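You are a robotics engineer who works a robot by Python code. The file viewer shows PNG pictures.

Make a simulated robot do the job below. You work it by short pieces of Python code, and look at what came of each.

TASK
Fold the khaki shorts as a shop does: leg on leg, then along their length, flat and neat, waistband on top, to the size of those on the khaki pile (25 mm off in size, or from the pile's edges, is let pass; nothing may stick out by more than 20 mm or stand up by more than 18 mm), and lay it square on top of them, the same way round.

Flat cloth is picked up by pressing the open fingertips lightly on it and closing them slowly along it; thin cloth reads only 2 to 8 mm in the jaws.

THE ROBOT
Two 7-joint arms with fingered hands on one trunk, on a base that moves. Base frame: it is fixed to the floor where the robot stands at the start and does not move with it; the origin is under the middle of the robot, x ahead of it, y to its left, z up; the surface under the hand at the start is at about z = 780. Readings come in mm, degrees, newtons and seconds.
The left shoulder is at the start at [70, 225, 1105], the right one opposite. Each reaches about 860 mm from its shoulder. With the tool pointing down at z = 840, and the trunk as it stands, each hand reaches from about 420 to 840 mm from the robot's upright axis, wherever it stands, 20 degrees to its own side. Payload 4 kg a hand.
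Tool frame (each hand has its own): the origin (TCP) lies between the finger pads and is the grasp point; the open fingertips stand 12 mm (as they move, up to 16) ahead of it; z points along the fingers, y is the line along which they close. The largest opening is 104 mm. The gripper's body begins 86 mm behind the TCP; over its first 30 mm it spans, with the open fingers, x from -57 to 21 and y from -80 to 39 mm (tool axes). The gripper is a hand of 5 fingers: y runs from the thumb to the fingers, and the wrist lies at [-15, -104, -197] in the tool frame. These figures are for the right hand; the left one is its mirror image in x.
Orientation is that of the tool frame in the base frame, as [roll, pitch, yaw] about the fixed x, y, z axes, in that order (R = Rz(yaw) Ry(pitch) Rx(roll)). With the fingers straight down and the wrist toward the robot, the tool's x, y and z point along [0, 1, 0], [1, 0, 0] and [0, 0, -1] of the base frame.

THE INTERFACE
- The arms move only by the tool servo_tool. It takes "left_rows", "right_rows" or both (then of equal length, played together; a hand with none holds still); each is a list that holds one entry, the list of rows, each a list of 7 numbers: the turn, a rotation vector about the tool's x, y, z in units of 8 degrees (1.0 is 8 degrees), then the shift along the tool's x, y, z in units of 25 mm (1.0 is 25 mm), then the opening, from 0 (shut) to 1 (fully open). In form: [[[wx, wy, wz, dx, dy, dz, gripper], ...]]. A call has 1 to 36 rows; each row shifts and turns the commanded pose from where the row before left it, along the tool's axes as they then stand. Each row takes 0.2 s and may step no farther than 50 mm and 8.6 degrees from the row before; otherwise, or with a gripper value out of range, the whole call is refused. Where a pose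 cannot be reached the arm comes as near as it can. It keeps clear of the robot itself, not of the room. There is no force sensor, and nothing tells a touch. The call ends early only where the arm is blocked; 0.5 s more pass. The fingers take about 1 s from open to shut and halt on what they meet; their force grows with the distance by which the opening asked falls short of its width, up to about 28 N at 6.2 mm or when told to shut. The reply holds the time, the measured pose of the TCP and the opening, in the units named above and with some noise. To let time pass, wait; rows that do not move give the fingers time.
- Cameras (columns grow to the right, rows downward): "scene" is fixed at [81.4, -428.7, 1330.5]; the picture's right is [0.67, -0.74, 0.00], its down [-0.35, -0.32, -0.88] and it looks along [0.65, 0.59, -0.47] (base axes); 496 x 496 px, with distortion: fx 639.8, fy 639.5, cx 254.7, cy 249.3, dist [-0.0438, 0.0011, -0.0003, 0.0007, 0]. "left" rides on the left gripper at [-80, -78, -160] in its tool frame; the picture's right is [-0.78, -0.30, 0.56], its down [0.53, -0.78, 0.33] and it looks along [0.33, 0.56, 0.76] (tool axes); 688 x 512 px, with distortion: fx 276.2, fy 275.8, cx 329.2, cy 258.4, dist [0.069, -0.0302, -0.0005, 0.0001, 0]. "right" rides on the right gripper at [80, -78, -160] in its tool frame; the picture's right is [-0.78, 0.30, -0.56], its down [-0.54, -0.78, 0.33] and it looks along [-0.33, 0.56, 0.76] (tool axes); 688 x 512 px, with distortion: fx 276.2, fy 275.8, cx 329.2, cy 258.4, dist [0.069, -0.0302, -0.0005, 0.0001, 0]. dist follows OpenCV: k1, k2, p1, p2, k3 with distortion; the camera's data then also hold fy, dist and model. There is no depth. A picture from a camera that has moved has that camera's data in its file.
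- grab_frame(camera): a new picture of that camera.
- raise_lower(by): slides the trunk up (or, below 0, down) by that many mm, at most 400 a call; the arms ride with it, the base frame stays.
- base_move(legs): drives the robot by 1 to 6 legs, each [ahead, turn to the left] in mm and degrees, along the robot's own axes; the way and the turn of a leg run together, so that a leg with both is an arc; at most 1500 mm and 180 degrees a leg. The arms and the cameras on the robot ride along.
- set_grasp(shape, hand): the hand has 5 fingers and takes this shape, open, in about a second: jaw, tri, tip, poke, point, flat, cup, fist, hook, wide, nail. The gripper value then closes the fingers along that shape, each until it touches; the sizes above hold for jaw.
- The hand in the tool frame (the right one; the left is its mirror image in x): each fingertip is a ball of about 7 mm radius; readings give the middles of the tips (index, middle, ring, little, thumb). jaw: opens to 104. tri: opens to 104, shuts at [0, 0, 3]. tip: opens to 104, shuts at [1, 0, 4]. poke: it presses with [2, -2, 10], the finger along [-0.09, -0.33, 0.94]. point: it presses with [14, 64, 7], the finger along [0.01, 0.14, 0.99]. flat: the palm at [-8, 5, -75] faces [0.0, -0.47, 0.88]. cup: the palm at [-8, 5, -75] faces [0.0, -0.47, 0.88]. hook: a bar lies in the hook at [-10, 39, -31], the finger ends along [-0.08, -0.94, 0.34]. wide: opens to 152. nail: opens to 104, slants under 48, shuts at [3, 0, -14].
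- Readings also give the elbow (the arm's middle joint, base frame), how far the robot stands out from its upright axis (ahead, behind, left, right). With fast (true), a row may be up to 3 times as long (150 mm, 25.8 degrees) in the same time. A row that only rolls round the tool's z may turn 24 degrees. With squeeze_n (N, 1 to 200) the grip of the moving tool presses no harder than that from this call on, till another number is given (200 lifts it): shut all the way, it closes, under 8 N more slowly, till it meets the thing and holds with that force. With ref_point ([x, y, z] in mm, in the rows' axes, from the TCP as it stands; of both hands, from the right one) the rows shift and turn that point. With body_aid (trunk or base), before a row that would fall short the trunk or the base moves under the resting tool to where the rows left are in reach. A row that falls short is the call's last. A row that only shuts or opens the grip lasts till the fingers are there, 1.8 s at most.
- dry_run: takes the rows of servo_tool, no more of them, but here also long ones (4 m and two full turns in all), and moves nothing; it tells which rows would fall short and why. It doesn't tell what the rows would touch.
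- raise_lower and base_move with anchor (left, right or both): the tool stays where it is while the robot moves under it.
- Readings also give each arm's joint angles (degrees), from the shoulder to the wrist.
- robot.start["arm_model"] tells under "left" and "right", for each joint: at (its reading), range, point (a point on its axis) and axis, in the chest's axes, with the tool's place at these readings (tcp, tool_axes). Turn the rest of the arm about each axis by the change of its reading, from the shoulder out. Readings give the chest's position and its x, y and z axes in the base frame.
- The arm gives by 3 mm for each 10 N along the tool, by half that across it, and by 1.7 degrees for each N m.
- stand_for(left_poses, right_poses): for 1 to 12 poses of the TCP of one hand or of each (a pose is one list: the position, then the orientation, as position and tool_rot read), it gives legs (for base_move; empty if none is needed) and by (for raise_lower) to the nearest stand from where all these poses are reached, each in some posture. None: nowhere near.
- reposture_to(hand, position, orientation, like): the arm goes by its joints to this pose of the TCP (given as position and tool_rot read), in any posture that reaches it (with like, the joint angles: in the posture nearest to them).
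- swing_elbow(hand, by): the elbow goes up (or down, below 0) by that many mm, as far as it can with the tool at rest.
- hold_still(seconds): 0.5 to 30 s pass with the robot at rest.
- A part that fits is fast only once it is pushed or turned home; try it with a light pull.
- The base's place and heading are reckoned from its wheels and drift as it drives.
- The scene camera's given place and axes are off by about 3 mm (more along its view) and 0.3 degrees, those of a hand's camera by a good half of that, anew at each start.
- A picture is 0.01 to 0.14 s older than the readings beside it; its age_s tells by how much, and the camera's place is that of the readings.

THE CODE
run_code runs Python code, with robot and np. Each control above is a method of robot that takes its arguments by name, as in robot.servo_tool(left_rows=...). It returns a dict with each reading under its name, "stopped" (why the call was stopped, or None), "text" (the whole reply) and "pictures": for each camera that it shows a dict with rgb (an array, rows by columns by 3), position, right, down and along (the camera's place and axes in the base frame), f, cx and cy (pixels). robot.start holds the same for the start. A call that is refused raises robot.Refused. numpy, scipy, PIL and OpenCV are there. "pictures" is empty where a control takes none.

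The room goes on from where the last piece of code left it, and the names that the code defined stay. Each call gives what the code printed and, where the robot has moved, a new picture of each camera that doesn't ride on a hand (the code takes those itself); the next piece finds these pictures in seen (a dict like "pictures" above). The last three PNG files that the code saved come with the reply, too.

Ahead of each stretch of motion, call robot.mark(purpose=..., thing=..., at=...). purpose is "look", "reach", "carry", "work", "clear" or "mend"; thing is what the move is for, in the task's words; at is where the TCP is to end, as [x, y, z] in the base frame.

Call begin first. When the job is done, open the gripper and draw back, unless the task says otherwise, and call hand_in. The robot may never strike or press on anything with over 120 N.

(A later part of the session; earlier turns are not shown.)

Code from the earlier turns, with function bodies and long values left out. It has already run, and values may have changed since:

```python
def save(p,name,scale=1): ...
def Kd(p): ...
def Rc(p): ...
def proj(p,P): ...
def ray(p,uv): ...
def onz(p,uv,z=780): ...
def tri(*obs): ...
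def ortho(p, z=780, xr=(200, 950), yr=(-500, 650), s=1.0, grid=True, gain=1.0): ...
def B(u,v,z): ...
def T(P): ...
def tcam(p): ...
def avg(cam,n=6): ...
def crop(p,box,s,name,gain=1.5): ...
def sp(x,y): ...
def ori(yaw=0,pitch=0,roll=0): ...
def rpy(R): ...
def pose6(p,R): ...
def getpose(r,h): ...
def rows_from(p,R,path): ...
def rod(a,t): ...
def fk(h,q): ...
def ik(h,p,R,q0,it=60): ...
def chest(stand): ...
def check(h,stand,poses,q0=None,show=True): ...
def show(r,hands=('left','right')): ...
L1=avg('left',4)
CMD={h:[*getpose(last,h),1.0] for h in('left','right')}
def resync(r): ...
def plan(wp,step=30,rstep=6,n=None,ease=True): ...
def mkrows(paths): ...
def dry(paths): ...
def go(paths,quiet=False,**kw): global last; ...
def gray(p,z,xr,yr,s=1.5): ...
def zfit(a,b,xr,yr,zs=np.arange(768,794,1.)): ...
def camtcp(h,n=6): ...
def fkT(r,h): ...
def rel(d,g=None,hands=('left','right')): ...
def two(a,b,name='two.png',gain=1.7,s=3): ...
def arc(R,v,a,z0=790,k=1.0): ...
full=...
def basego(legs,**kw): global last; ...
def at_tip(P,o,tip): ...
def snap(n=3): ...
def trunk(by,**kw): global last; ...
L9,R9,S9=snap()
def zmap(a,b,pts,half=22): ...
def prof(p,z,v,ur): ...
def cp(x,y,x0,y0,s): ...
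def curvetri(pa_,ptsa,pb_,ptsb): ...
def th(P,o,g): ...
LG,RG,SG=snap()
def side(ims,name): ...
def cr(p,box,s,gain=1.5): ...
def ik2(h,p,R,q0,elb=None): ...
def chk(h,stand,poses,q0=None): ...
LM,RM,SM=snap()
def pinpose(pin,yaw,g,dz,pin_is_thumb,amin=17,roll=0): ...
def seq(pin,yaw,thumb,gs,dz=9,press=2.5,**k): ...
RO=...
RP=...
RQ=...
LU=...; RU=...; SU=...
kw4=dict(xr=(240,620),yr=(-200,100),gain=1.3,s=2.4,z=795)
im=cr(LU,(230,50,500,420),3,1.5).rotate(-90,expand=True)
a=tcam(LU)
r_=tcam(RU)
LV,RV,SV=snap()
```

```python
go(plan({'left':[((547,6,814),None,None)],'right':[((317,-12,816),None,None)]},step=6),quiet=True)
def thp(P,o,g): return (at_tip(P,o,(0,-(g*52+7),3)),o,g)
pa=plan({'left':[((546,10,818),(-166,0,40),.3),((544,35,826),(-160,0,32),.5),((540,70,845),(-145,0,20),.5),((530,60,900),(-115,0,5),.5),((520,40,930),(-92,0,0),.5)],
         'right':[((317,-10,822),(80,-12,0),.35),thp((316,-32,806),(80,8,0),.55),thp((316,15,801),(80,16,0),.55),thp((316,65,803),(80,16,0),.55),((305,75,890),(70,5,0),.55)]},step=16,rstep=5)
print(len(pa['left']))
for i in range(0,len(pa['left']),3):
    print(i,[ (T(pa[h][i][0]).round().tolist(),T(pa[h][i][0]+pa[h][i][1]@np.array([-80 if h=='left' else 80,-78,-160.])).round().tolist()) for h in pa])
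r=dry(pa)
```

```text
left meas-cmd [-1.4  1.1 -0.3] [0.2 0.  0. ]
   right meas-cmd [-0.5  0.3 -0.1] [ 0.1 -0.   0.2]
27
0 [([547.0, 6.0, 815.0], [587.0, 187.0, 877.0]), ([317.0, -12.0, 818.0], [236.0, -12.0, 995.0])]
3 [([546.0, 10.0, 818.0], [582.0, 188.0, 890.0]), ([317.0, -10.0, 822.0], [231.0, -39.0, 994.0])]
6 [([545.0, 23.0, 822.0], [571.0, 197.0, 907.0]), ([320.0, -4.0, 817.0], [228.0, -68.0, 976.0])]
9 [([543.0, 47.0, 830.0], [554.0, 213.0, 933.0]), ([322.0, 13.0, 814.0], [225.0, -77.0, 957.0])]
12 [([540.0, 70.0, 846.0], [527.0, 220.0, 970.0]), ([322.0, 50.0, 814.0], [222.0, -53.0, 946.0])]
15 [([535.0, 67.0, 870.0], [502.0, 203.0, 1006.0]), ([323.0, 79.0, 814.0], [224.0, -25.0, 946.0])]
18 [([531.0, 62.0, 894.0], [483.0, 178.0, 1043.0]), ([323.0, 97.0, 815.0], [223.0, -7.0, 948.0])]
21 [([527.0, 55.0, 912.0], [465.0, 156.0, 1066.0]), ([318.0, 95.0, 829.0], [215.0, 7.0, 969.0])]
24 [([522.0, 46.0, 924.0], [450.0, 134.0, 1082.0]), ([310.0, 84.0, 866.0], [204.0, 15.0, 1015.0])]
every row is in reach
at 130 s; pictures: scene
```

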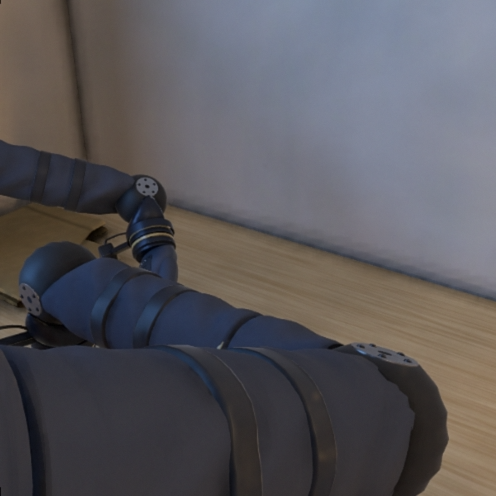

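```python
robot.mark(purpose='clear',thing='let go of the hems of the khaki shorts',at=[float(x) for x in pa['right'][-1][0]])
go(pa)
LW,RW,SW=snap();full(LW,RW);save(LW,'L.png',1.8)
kw4=dict(xr=(240,640),yr=(-200,160),gain=1.3,s=2,z=797)
side([ortho(tcam(LW),**kw4),ortho(tcam(RW),**kw4)],'o.png');print(T(LW['position']),T(RW['position']))
```

```text
t 135.5 stopped None base [23.8, -25.7, -12.8] chest [  20.6  -28.2 1217.5] out [507.0, 270.0, 607.0, 308.0]
left T [519.7  41.5 930.1] rot [180.0, 0.0, 6.4] w 50.3 elbow [ 376.  409. 1172.] q [64, 73, -76, 114, 101, -52, -39]
   tips [[-6.0, 33.1, 3.7], [11.3, 33.1, 4.2], [27.5, 32.7, -0.1], [43.6, 34.4, -12.0], [0.3, -33.8, 3.0]]
right T [305.5  74.8 887.1] rot [174.9, 0.0, 168.8] w 56.6 elbow [ 240. -341.  998.] q [48, 2, -88, 115, 40, -66, 16]
   tips [[6.1, 35.3, 4.3], [-11.1, 35.6, 3.9], [-27.3, 35.7, 0.4], [-42.1, 38.0, -11.5], [0.4, -36.7, 3.6]]
   left meas-cmd [-0.3  1.5  0.1] [-0. -0. -0.]
   right meas-cmd [ 0.5 -0.2 -2.9] [ 0.1 -0.   0.4]
[ 442.13530861  121.11077111 1090.        ] [ 197.86645799   15.35984386 1041.        ]
at 135 s; pictures: scene, full.png, L.png, o.png
```

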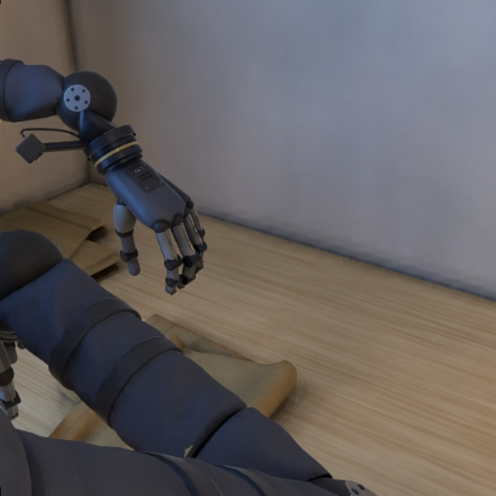

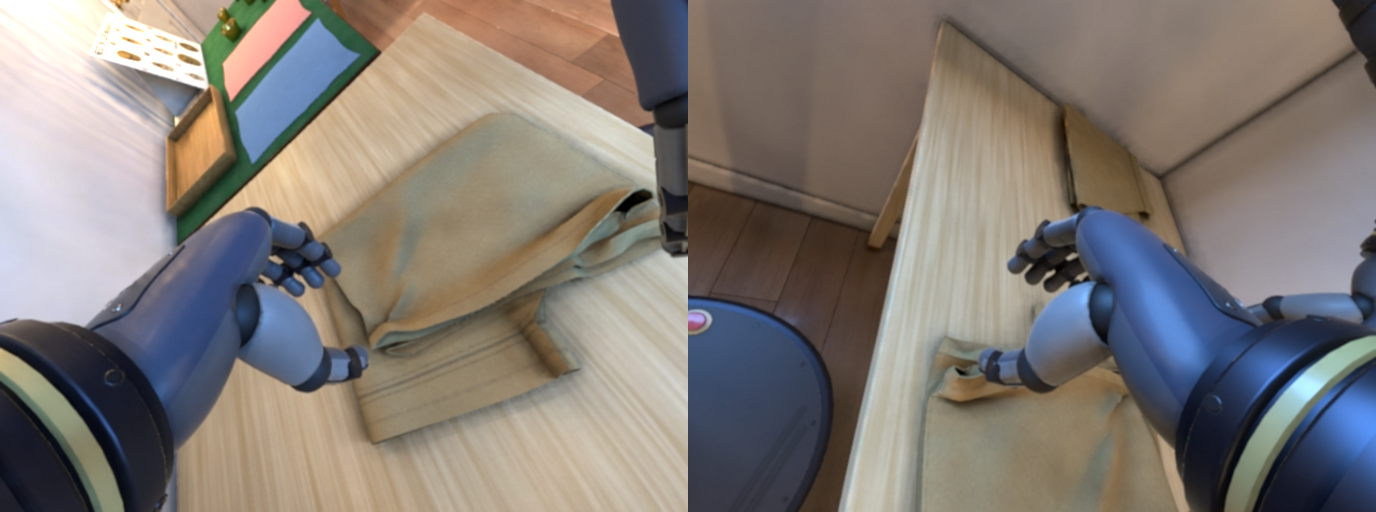

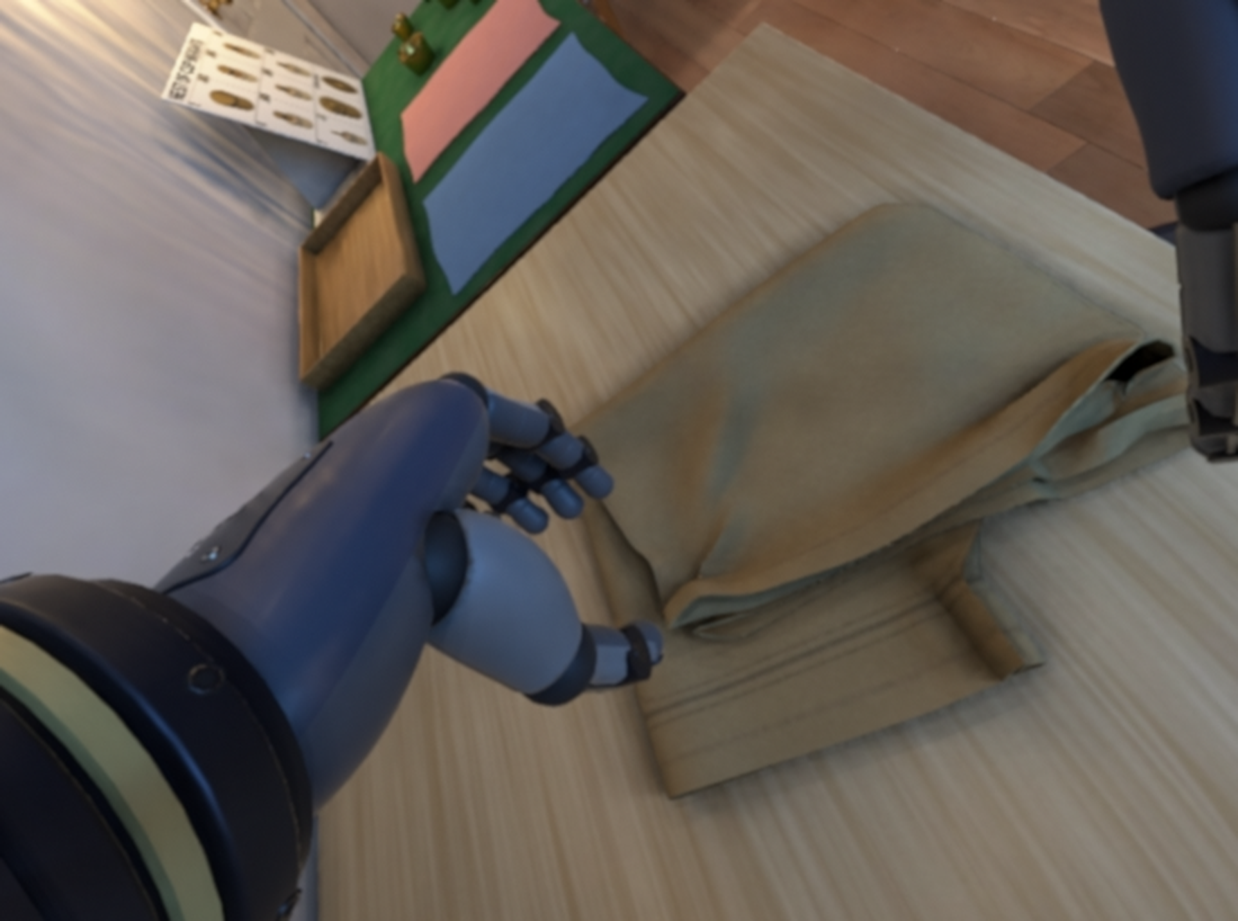

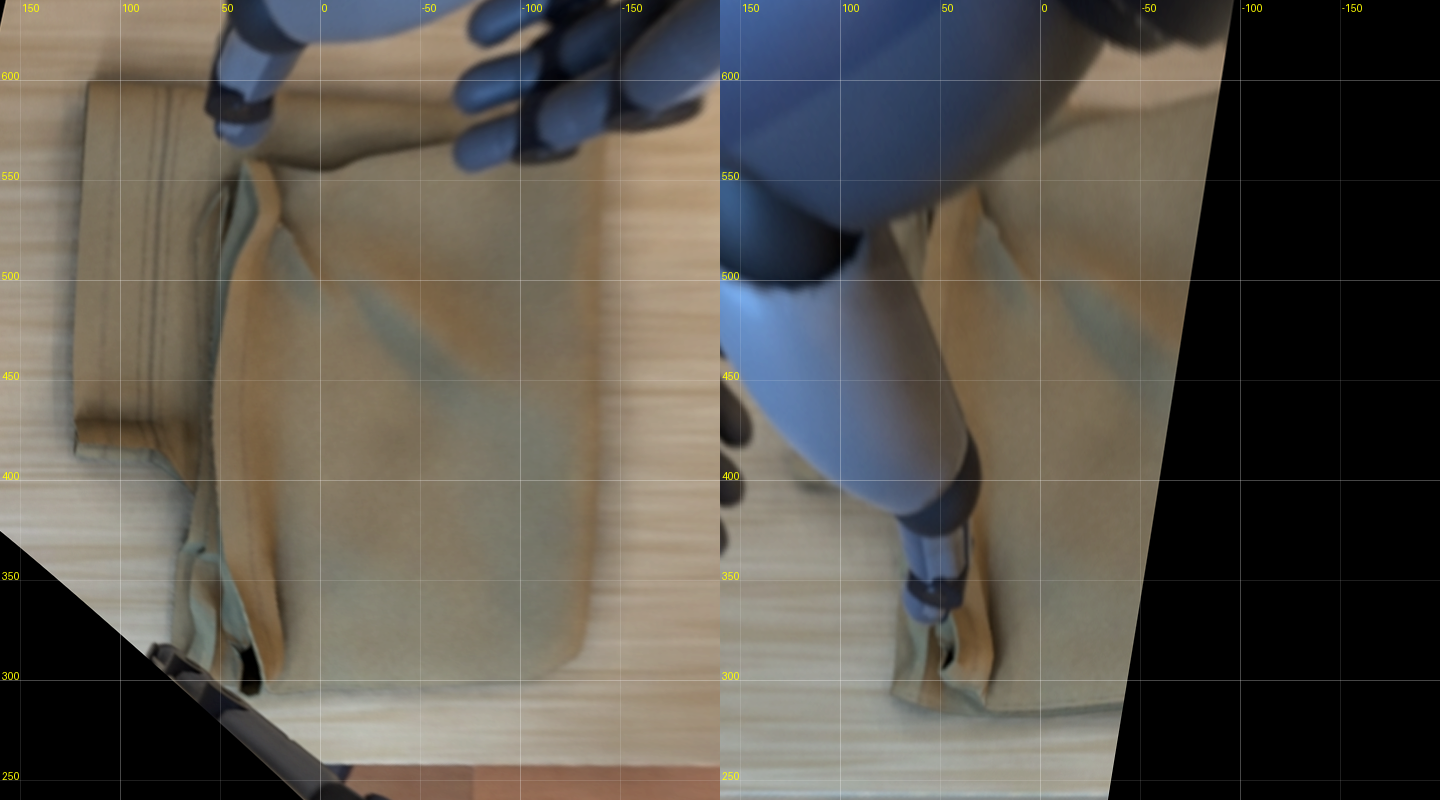

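```python
o=(-90,-14,0);tl=(2.5,33,4)
def fp(P,o=o): return (at_tip(P,o,tl),o,None)
wl=[fp((535,-2,850)),fp((536,10,822)),fp((536,36,808)),fp((536,44,803)),fp((530,58,835)),fp((470,100,822)),fp((440,103,803)),fp((408,103,795)),fp((403,103,793.5)),fp((392,95,835))]
paL=plan({'left':wl},step=15,rstep=5)['left'];n=len(paL);print(n)
paR=plan({'right':[((300,-20,915),(45,0,0),None),((305,-130,915),(0,0,0),None),((322,-185,900),(-40,0,0),None)]},n=min(n,26))['right']
paR+=[paR[-1]]*(n-len(paR))
pa={'left':paL,'right':paR}
for i in range(0,n,3):
    print(i,[ (T(pa[h][i][0]).round().tolist(),T(pa[h][i][0]+pa[h][i][1]@np.array([-80 if h=='left' else 80,-78,-160.])).round().tolist()) for h in pa])
r=dry(pa)
```

```text
30
0 [([522.0, 37.0, 922.0], [445.0, 113.0, 1084.0]), ([304.0, 64.0, 894.0], [196.0, 11.0, 1047.0])]
3 [([529.0, 31.0, 894.0], [450.0, 89.0, 1063.0]), ([302.0, 23.0, 907.0], [189.0, -6.0, 1064.0])]
6 [([533.0, 29.0, 860.0], [453.0, 66.0, 1035.0]), ([300.0, -21.0, 915.0], [188.0, -19.0, 1075.0])]
9 [([534.0, 49.0, 828.0], [454.0, 86.0, 1002.0]), ([300.0, -62.0, 915.0], [192.0, -32.0, 1075.0])]
12 [([532.0, 82.0, 827.0], [452.0, 119.0, 1001.0]), ([302.0, -99.0, 915.0], [205.0, -43.0, 1075.0])]
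15 [([515.0, 103.0, 845.0], [435.0, 140.0, 1019.0]), ([305.0, -130.0, 915.0], [227.0, -50.0, 1075.0])]
18 [([475.0, 129.0, 836.0], [395.0, 166.0, 1010.0]), ([310.0, -153.0, 912.0], [254.0, -57.0, 1072.0])]
21 [([440.0, 134.0, 816.0], [360.0, 171.0, 990.0]), ([315.0, -171.0, 907.0], [282.0, -64.0, 1067.0])]
24 [([404.0, 134.0, 806.0], [324.0, 171.0, 981.0]), ([320.0, -182.0, 902.0], [307.0, -72.0, 1062.0])]
27 [([392.0, 130.0, 820.0], [312.0, 167.0, 995.0]), ([322.0, -185.0, 900.0], [314.0, -74.0, 1060.0])]
every row is in reach
at 135 s; pictures: scene
```

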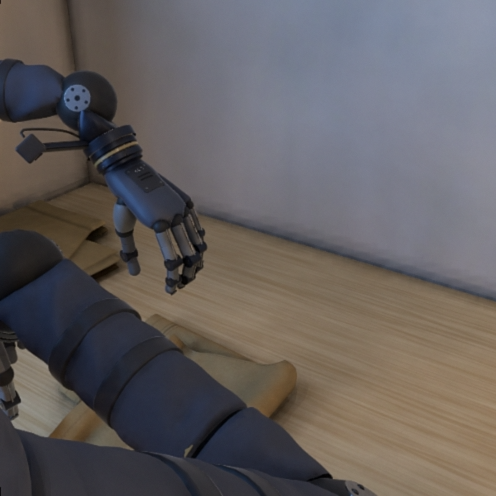

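```python
def chain(h,segs,step=15,rstep=5,dwell=1):
    sv=[x.copy() if hasattr(x,'copy') else x for x in CMD[h]];out=[]
    for k,s in enumerate(segs):
        p=plan({h:s},step=step,rstep=rstep)[h];out+=p
        if k<len(segs)-1: out+=[p[-1]]*dwell
        CMD[h]=list(p[-1])
    CMD[h]=sv;return out
paL=chain('left',[wl[:4],wl[4:9],wl[9:]],step=17);n=len(paL);print(n)
paR=plan({'right':[((300,-20,915),(45,0,0),None),((305,-130,915),(0,0,0),None),((322,-185,900),(-40,0,0),None)]},n=min(n,26))['right']
paR+=[paR[-1]]*(n-len(paR))
pa={'left':paL,'right':paR}
r=dry(pa)
if 'fall short' not in r['text']:
    robot.mark(purpose='work',thing='press the hem and waistband end of the khaki shorts flat',at=[float(x) for x in pa['left'][-1][0]])
    go(pa)
    LX,RX,SX=snap();full(LX,RX);save(RX,'R.png',1.8);save(SX,'S.png',2)
```

```text
29
every row is in reach
t 141.6 stopped None base [23.8, -25.7, -12.8] chest [  20.3  -28.4 1217.5] out [457.0, 270.0, 621.0, 364.0]
left T [389.2 128.  847.9] rot [-166.1, -0.2, 8.4] w 51.9 elbow [ 313.  448. 1194.] q [51, 87, -87, 135, 69, -45, -19]
   tips [[-6.0, 33.1, 3.7], [11.3, 33.1, 4.2], [27.5, 32.7, -0.1], [43.6, 34.4, -12.0], [0.3, -33.8, 3.0]]
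right T [ 322.2 -183.7  900.3] rot [179.8, 0.0, 58.8] w 56.6 elbow [ 266. -436. 1116.] q [73, 15, -105, 134, 40, -115, 135]
   tips [[6.1, 35.3, 4.3], [-11.1, 35.6, 3.9], [-27.3, 35.7, 0.4], [-42.1, 38.0, -11.5], [0.4, -36.7, 3.6]]
   left meas-cmd [-0.3  2.   1. ] [-0.1 -0.2 -0. ]
   right meas-cmd [0.2 1.3 0.3] [-0.1 -0.2  0.4]
at 142 s; pictures: scene, full.png, R.png, S.png
```

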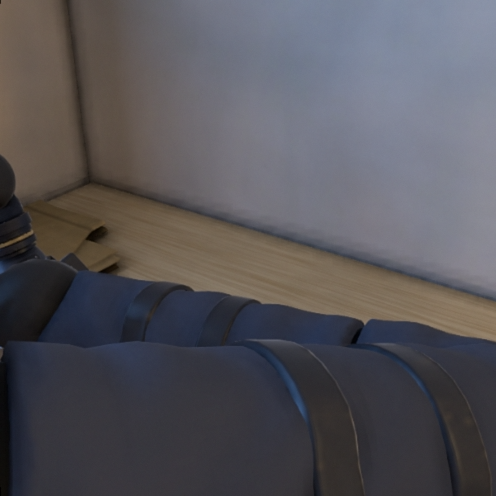

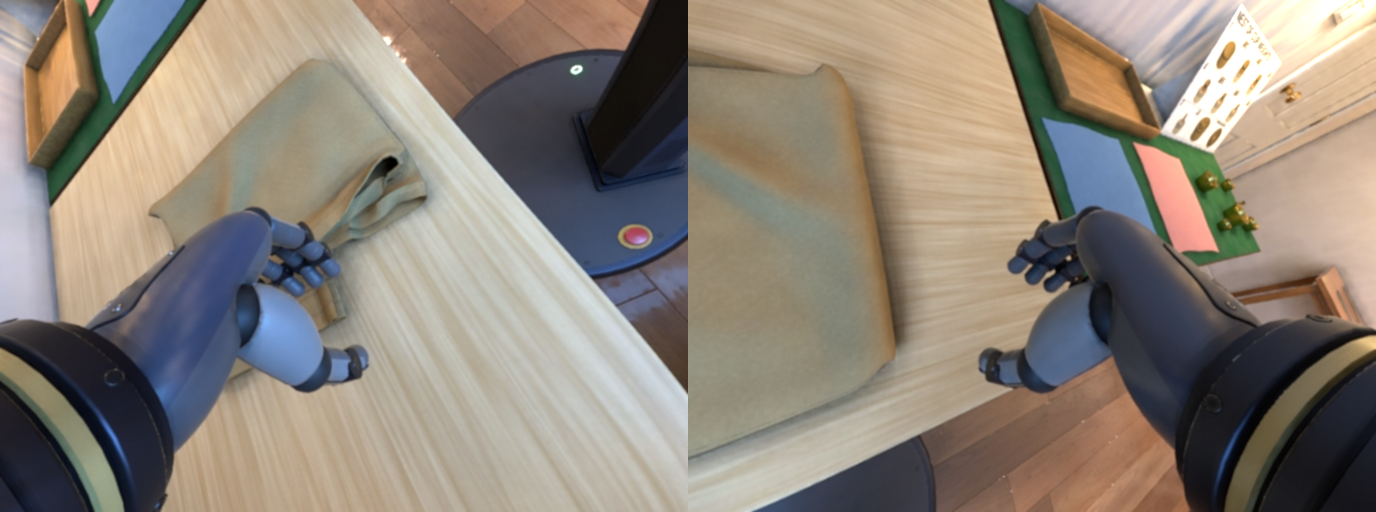

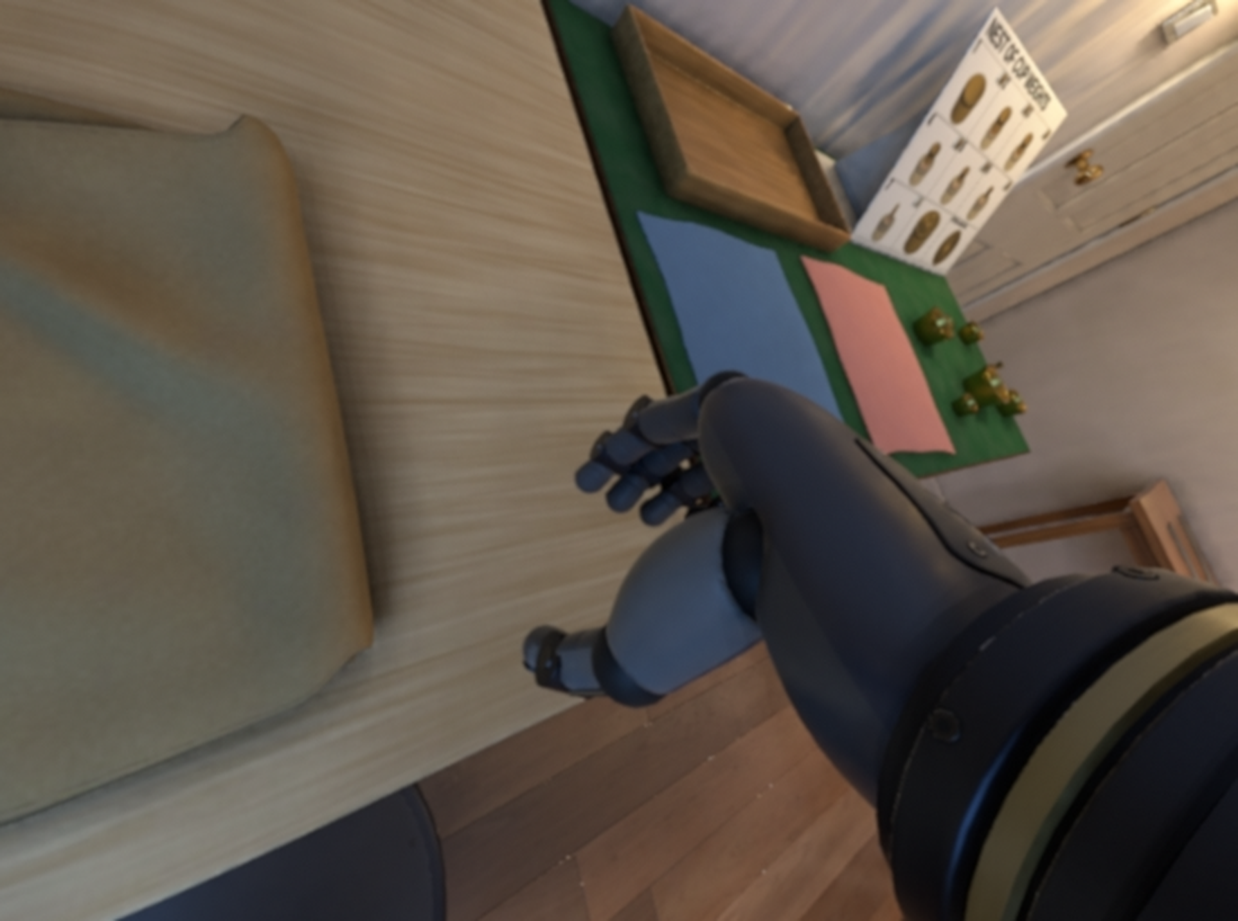

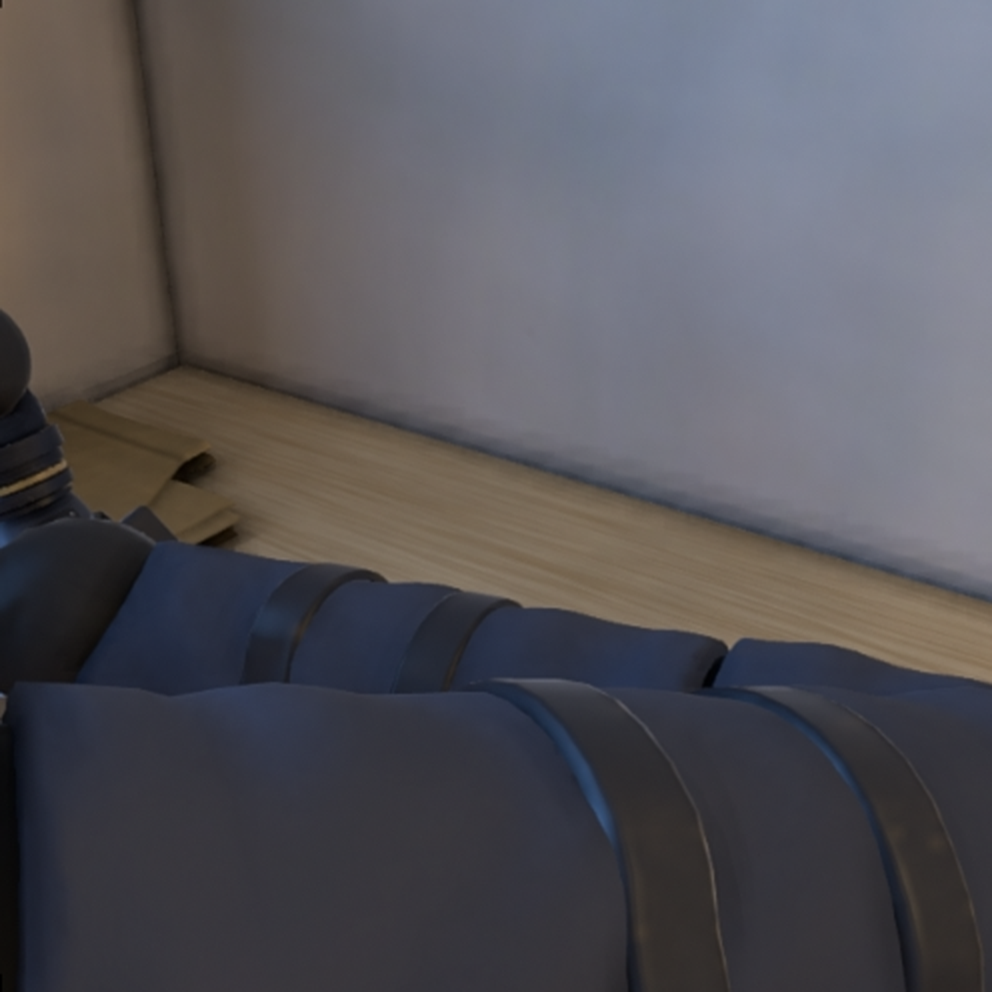

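```python
crop(LX,(250,120,450,350),5,'a.png',1.3)
kw4=dict(xr=(240,640),yr=(-200,160),gain=1.3,s=2,z=797)
side([ortho(tcam(LX),**kw4),ortho(tcam(RX),**kw4)],'o.png');print(T(LX['position']),T(RX['position']))
a,b=tcam(LX),tcam(RX)
print('far fold corner',tri((a,(150,213)),(b,(243/1.8,116/1.8))))
```

```text
[ 308.38207292  164.11114253 1021.8       ] [ 313.23773825  -72.03144684 1059.6       ]
far fold corner (array([ 575.7, -107.8,  825.5]), [1.9, 1.9])
at 142 s; pictures: a.png, o.png
```

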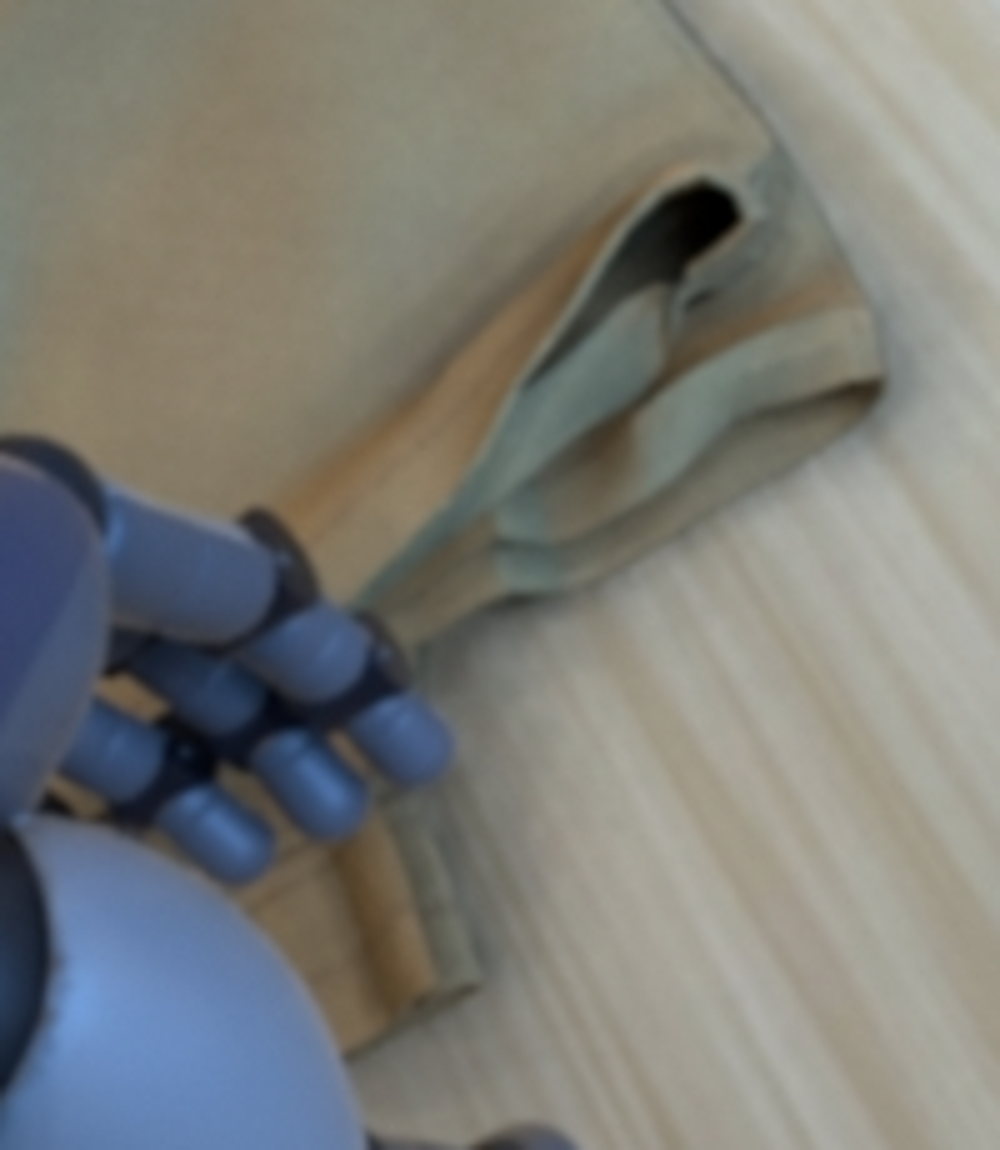

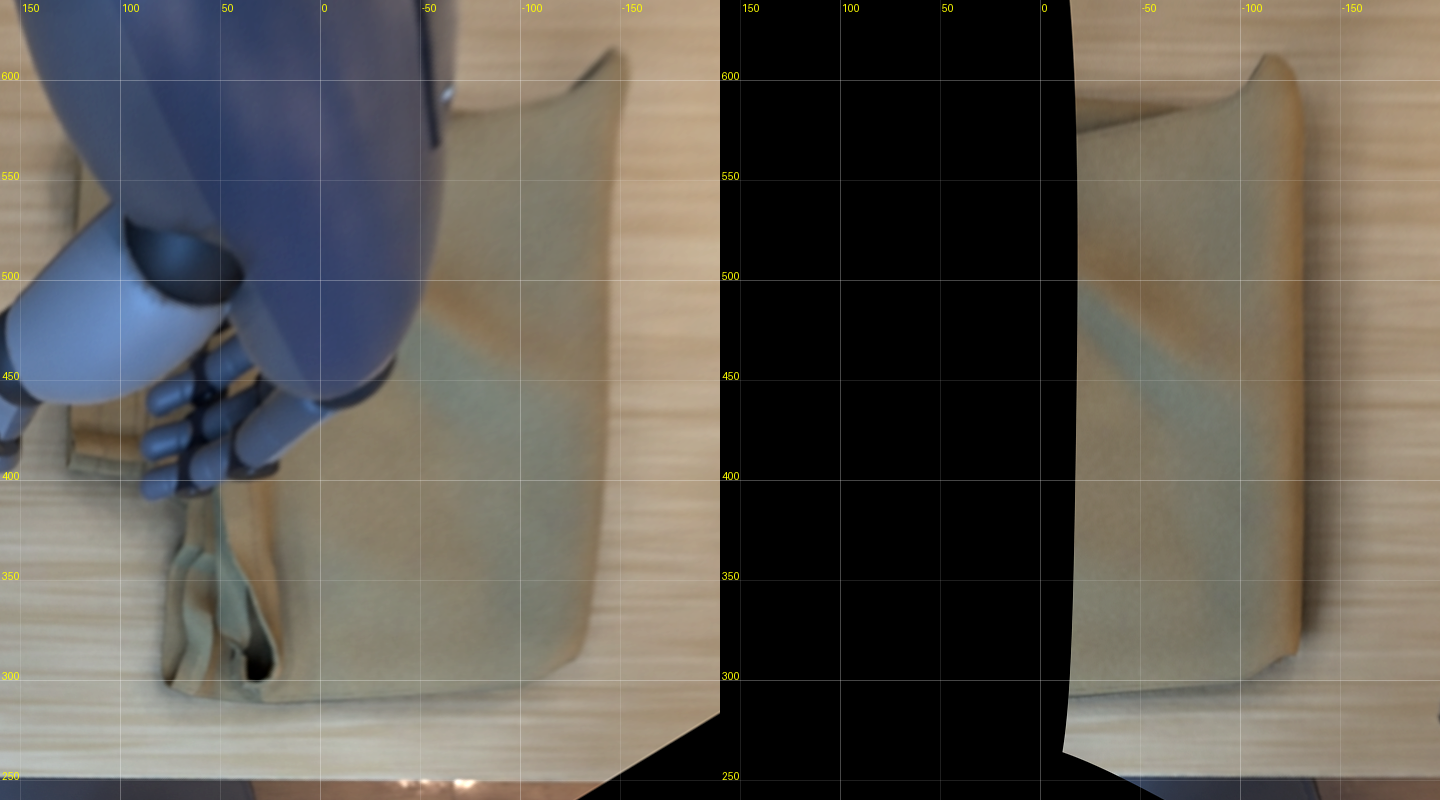

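```python
o=(-88,-14,0)
paL=chain('left',[[fp((345,30,862),o),fp((313,-3,830),o),fp((312,3,806),o),fp((312,30,803),o),fp((312,52,798),o),fp((312,57,792),o)],[fp((314,60,830),o),((400,60,890),(-86,-8,0),None)]],step=16,dwell=3)
print(len(paL));pa={'left':paL}
r=dry(pa)
if 'fall short' not in r['text']:
    robot.mark(purpose='work',thing='press the outer hem corner of the khaki shorts flat',at=[float(x) for x in B(312,90,803)])
    go(pa)
    LY,RY,SY=snap();save(LY,'L.png',1.8);ortho(tcam(LY),**kw4).save('o.png')
```

```text
31
left hand would fall short: row 6, 7, 8, 24 (row 6: joint 4 at its end (1 is at the shoulder); short by 5.0 mm and 0.0 degrees; another posture of the arm reaches the last pose; with body_aid the robot looks for a place from which the rows are in reach)
at 142 s; pictures: scene
```

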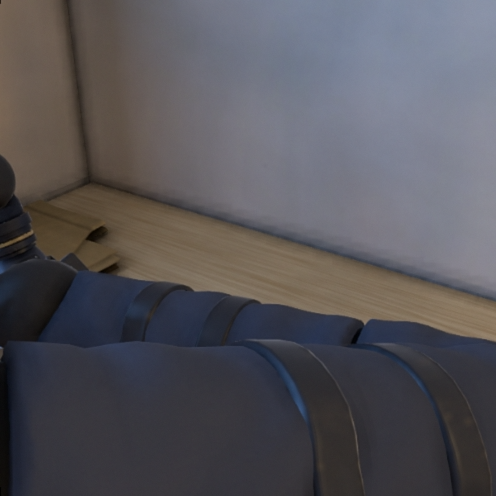

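```python
kwp=dict(xr=(440,840),yr=(240,660),gain=1.5,s=1.6,z=801)
side([ortho(tcam(p),**kwp) for p in (L9,RP)],'a.png')
side([ortho(tcam(p),**kwp) for p in (L1,SG)],'b.png')
for p,n in((RW,'RW'),(RO,'RO'),(RM,'RM')): print(n,T(p['position']).round())
print('wall foot RW',onz(tcam(RW),[(258,19),(320,64),(370,103),(472,178)],779).round())
print('wall foot RO',onz(tcam(RO),[(327,10),(395,75),(478,157)],779).round())
print('wall foot L9',onz(tcam(L9),[(37,185),(45,225)],779).round())
for stand in [(20,-29,-21,1290),(20,-29,-40,1290),(-10,-15,-50,1290)]:
    print(stand)
    chk('right',stand,[((345,-110,800),(-78,-17,0)),((345,-70,800),(-78,-17,0)),((350,-50,950),(-72,-10,0))])
    chk('left',stand,[((545,-110,800),(-86,-17,0)),((545,-70,800),(-86,-17,0)),((550,-50,950),(-84,-10,0))])
```

```text
RW [ 198.   15. 1041.]
RO [ 226. -346. 1011.]
RM [ 222. -394.  987.]
wall foot RW [[250. 631. 779.]
 [382. 638. 779.]
 [520. 634. 779.]
 [943. 632. 779.]]
wall foot RO [[255. 628. 779.]
 [515. 665. 779.]
 [972. 682. 779.]]
wall foot L9 [[938. 624. 779.]
 [824. 634. 779.]]
(20, -29, -21, 1290)
r (345, -110, 800) (-78, -17, 0) err 0 0 margin 15 q [  50    5 -101   96   40 -100  154] elbow [ 234. -365. 1075.]
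r (345, -70, 800) (-78, -17, 0) err 0 0 margin 14 q [  49   -1 -102   91   40 -101  156] elbow [ 244. -328. 1072.]
r (350, -50, 950) (-72, -10, 0) err 0 0 margin 4 q [  79  -12 -106  102   71 -106  168] elbow [ 327. -293. 1225.]
l (545, -110, 800) (-86, -17, 0) err 0 0 margin 53 q [ 57  30 -87  77  70 -52 -17] elbow [ 450.  204. 1129.]
l (545, -70, 800) (-86, -17, 0) err 0 0 margin 59 q [ 56  36 -87  82  71 -51 -19] elbow [ 446.  239. 1135.]
l (550, -50, 950) (-84, -10, 0) err 0 0 margin 42 q [ 65  50 -80 102  79 -58 -14] elbow [ 445.  307. 1198.]
(20, -29, -40, 1290)
r (345, -110, 800) (-78, -17, 0) err 0 0 margin 13 q [  43  -10  -98   82   30 -101  135] elbow [ 145. -325. 1052.]
r (345, -70, 800) (-78, -17, 0) err 0 0 margin 7 q [  38  -16  -97   78   25 -103  134] elbow [ 144. -286. 1043.]
r (350, -50, 950) (-72, -10, 0) err 6 2 margin 0 q [  62  -23  -98   93   49 -115  144] elbow [ 222. -300. 1147.]
l (545, -110, 800) (-86, -17, 0) err 0 0 margin 50 q [ 50  57 -85  94  66 -44  -4] elbow [ 505.  203. 1163.]
l (545, -70, 800) (-86, -17, 0) err 0 0 margin 46 q [ 48  62 -85  98  67 -41  -7] elbow [ 498.  234. 1177.]
l (550, -50, 950) (-84, -10, 0) err 0 0 margin 28 q [ 56  81 -78 116  80 -47  -9] elbow [ 474.  305. 1253.]
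(-10, -15, -50, 1290)
r (345, -110, 800) (-78, -17, 0) err 0 0 margin 3 q [ 37 -20 -92  69  20 -97 118] elbow [  80. -265. 1047.]
r (345, -70, 800) (-78, -17, 0) err 5 2 margin 0 q [ 30 -23 -90  68  12 -98 117] elbow [  70. -232. 1034.]
r (350, -50, 950) (-72, -10, 0) err 24 8 margin 0 q [  45  -23  -90   91   23 -115  120] elbow [ 109. -278. 1079.]
l (545, -110, 800) (-86, -17, 0) err 0 0 margin 50 q [ 47  67 -85  94  71 -37  -5] elbow [ 504.  185. 1193.]
l (545, -70, 800) (-86, -17, 0) err 0 0 margin 47 q [ 45  73 -86  97  73 -34  -8] elbow [ 498.  212. 1209.]
l (550, -50, 950) (-84, -10, 0) err 0 0 margin 29 q [ 52  93 -78 115  87 -39 -14] elbow [ 463.  286. 1292.]
at 142 s; pictures: a.png, b.png
```

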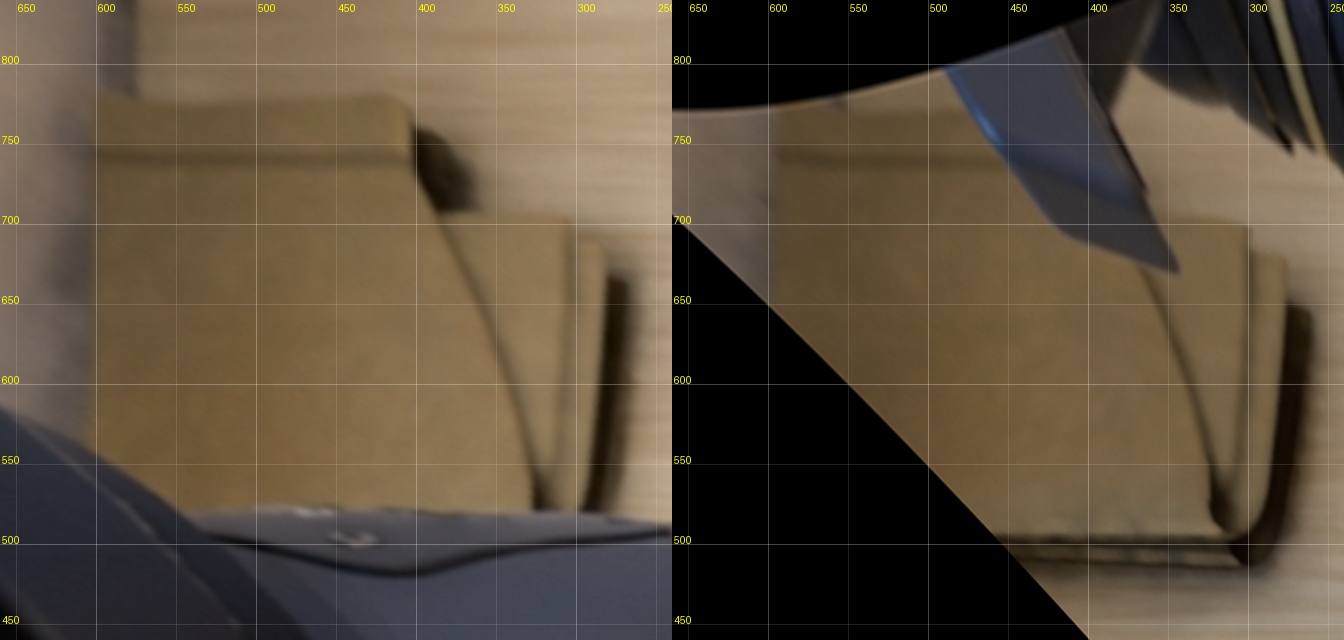

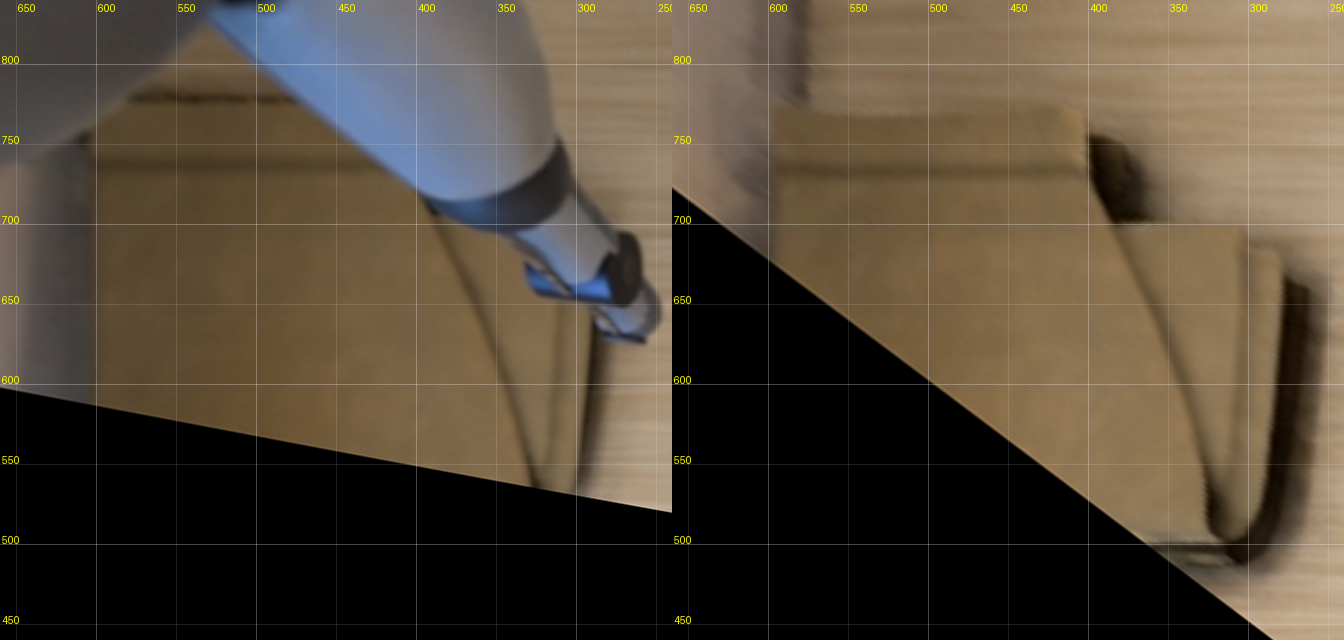

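```python
robot.mark(purpose='work',thing='press the outer hem corner of the khaki shorts flat',at=[float(x) for x in B(312,90,803)])
trunk(75,anchor='both')
o=(-92,-14,0)
paL=chain('left',[[fp((345,30,858),o),fp((313,-3,830),o),fp((312,3,806),o),fp((312,30,803),o),fp((312,52,798),o),fp((312,57,792),o)],[fp((314,60,830),o),((400,60,890),(-86,-10,0),None)]],step=16,dwell=3)
print(len(paL));pa={'left':paL}
r=dry(pa)
if 'fall short' not in r['text']:
    go(pa)
    LY,RY,SY=snap();save(LY,'L.png',1.8);ortho(tcam(LY),**kw4).save('o.png')
```

```text
t 143.3 stopped None base [23.8, -25.7, -12.8] chest [  20.8  -27.8 1289.6] out [448.0, 270.0, 614.0, 363.0]
left T [388.5 127.5 845.8] rot [-166.1, -0.1, 8.4] w 51.9 elbow [ 337.  435. 1235.] q [46, 79, -93, 126, 59, -37, -16]
   tips [[-6.0, 33.1, 3.7], [11.3, 33.1, 4.2], [27.5, 32.7, -0.1], [43.6, 34.4, -12.0], [0.3, -33.8, 3.0]]
right T [ 322.7 -183.5  899.9] rot [179.8, 0.0, 58.8] w 56.6 elbow [ 260. -429. 1160.] q [68, 14, -115, 126, 30, -108, 136]
   tips [[6.1, 35.3, 4.3], [-11.1, 35.6, 3.9], [-27.3, 35.7, 0.4], [-42.1, 38.0, -11.5], [0.4, -36.7, 3.6]]
   left meas-cmd [-1.   1.5 -1.1]
   right meas-cmd [ 0.7  1.5 -0.1]
31
every row is in reach
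t 150.0 stopped None base [23.8, -25.7, -12.8] chest [  20.7  -27.8 1290.1] out [448.0, 270.0, 604.0, 363.0]
left T [399.3  61.5 889.4] rot [-169.9, -0.2, 12.2] w 51.5 elbow [ 361.  415. 1218.] q [48, 74, -87, 130, 58, -44, -4]
   tips [[-6.0, 33.1, 3.7], [11.3, 33.1, 4.2], [27.5, 32.7, -0.1], [43.6, 34.4, -12.0], [0.3, -33.8, 3.0]]
   left meas-cmd [-0.7  1.5 -0.6] [ 0.1 -0.2 -0.2]
at 150 s; pictures: scene, L.png, o.png
```

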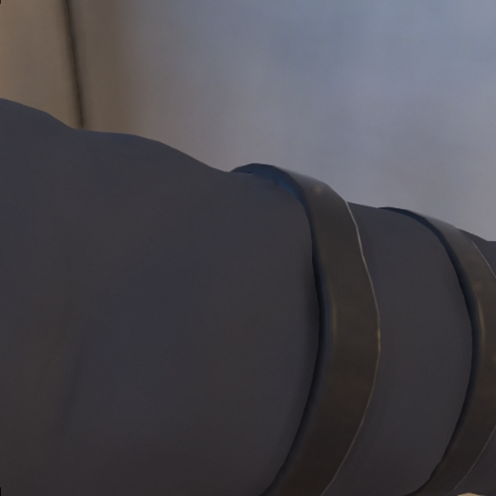

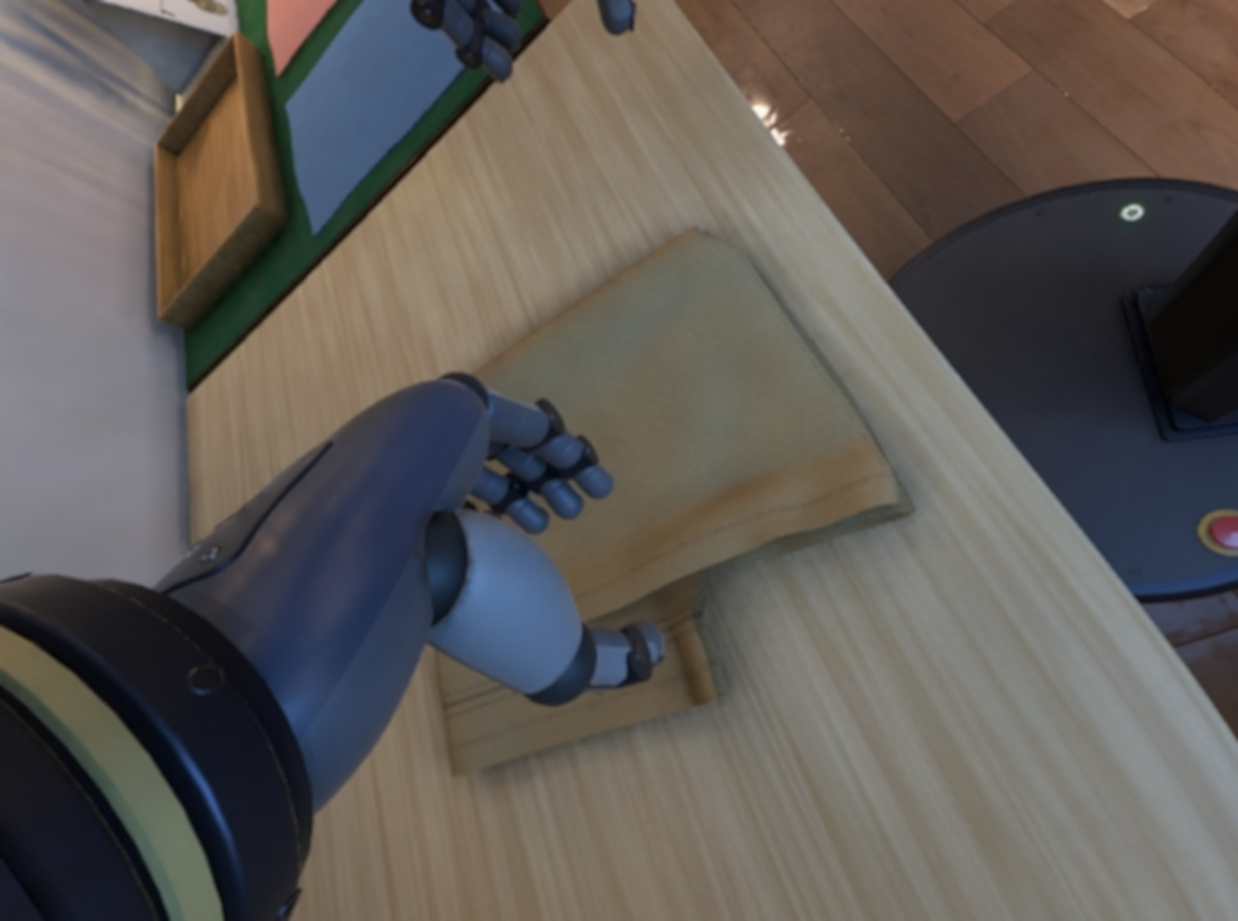

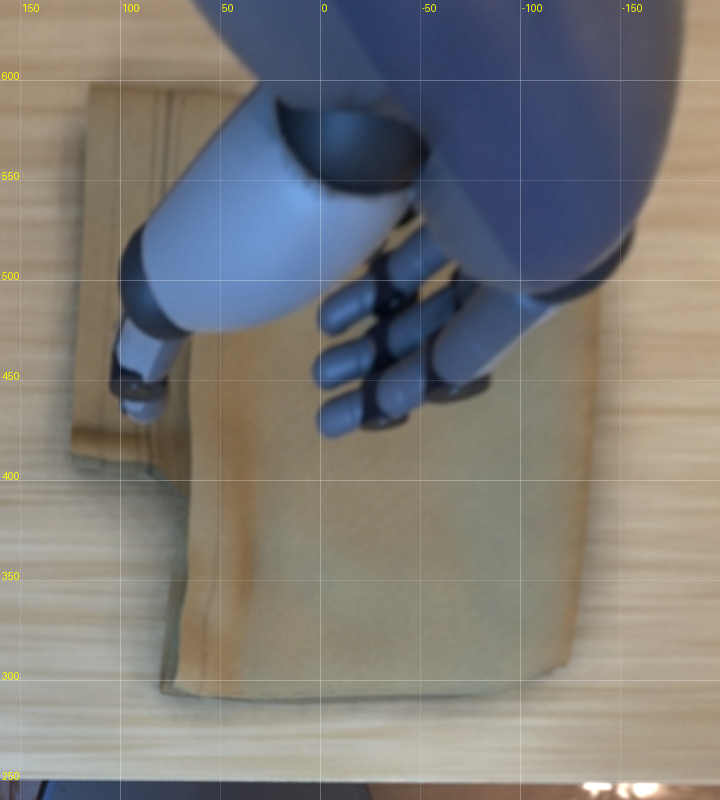

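```python
def pinpose2(pin,yaw,g,dz,amin=16,pmax=26):
    a=max(52*g+7,amin);pt=min(np.degrees(np.arcsin(min(dz/(2*a),.9))),pmax)
    o=(yaw,-pt,0);return at_tip(pin,o,(0,-a,3)),o
YL,YR=-92,-77
PL0,oL=pinpose2((541,-78,860),YL,.75,18);PR0,oR=pinpose2((335,-74,860),YR,.75,18)
print(PL0,oL,PR0,oR)
pa=plan({'left':[((490,-50,885),(-90,-11,0),.7),(PL0,oL,.75)],'right':[((335,-150,885),(-62,-6,0),.7),(PR0,oR,.75)]},step=22,rstep=5)
r=dry(pa)
if 'fall short' not in r['text']:
    robot.mark(purpose='reach',thing='fold edge of the folded khaki shorts',at=[float(x) for x in B(345,-75,797)])
    go(pa)
    LZ,RZ,SZ=snap();full(LZ,RZ)
    kw5=dict(xr=(260,640),yr=(-220,60),gain=1.3,s=2.4,z=800)
    side([ortho(tcam(LZ),**kw5),ortho(tcam(RZ),**kw5)],'o.png');print(T(LZ['position']),T(RZ['position']))
```

```text
(np.float64(539.4051652148635), np.float64(-123.67009285157464), np.float64(853.9420200613844)) (-92, np.float64(-11.282824287969108), 0) (np.float64(345.2797977139604), np.float64(-118.52669579054101), np.float64(853.9420200613844)) (-77, np.float64(-11.282824287969108), 0)
every row is in reach
t 153.1 stopped None base [23.8, -25.7, -12.8] chest [  20.5  -29.5 1292.7] out [588.0, 270.0, 465.0, 308.0]
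left T [ 538.  -122.6  854.1] rot [-168.7, 0.1, 6.5] w 79.3 elbow [ 458.  226. 1152.] q [60, 34, -85, 86, 75, -52, -21]
   tips [[-5.7, 45.7, 3.5], [11.0, 46.4, 3.9], [28.3, 45.8, -0.2], [42.7, 46.7, -13.9], [-0.5, -47.0, 3.6]]
right T [ 343.5 -119.4  853.1] rot [-168.9, 0.2, 21.6] w 78.1 elbow [ 247. -360. 1089.] q [53, 4, -98, 102, 41, -112, 155]
   tips [[5.5, 45.5, 3.9], [-10.6, 46.8, 3.3], [-28.4, 45.6, -0.1], [-42.4, 46.9, -14.3], [-0.1, -47.2, 3.2]]
   left meas-cmd [-1.4  1.1  0.2] [0.  0.1 0.1]
   right meas-cmd [-1.7 -0.8 -0.8] [-0.2  0.2  0.2]
[ 459.05543337  -75.77307632 1027.1       ] [ 413.21648397  -55.55994401 1024.        ]
at 153 s; pictures: scene, full.png, o.png
```

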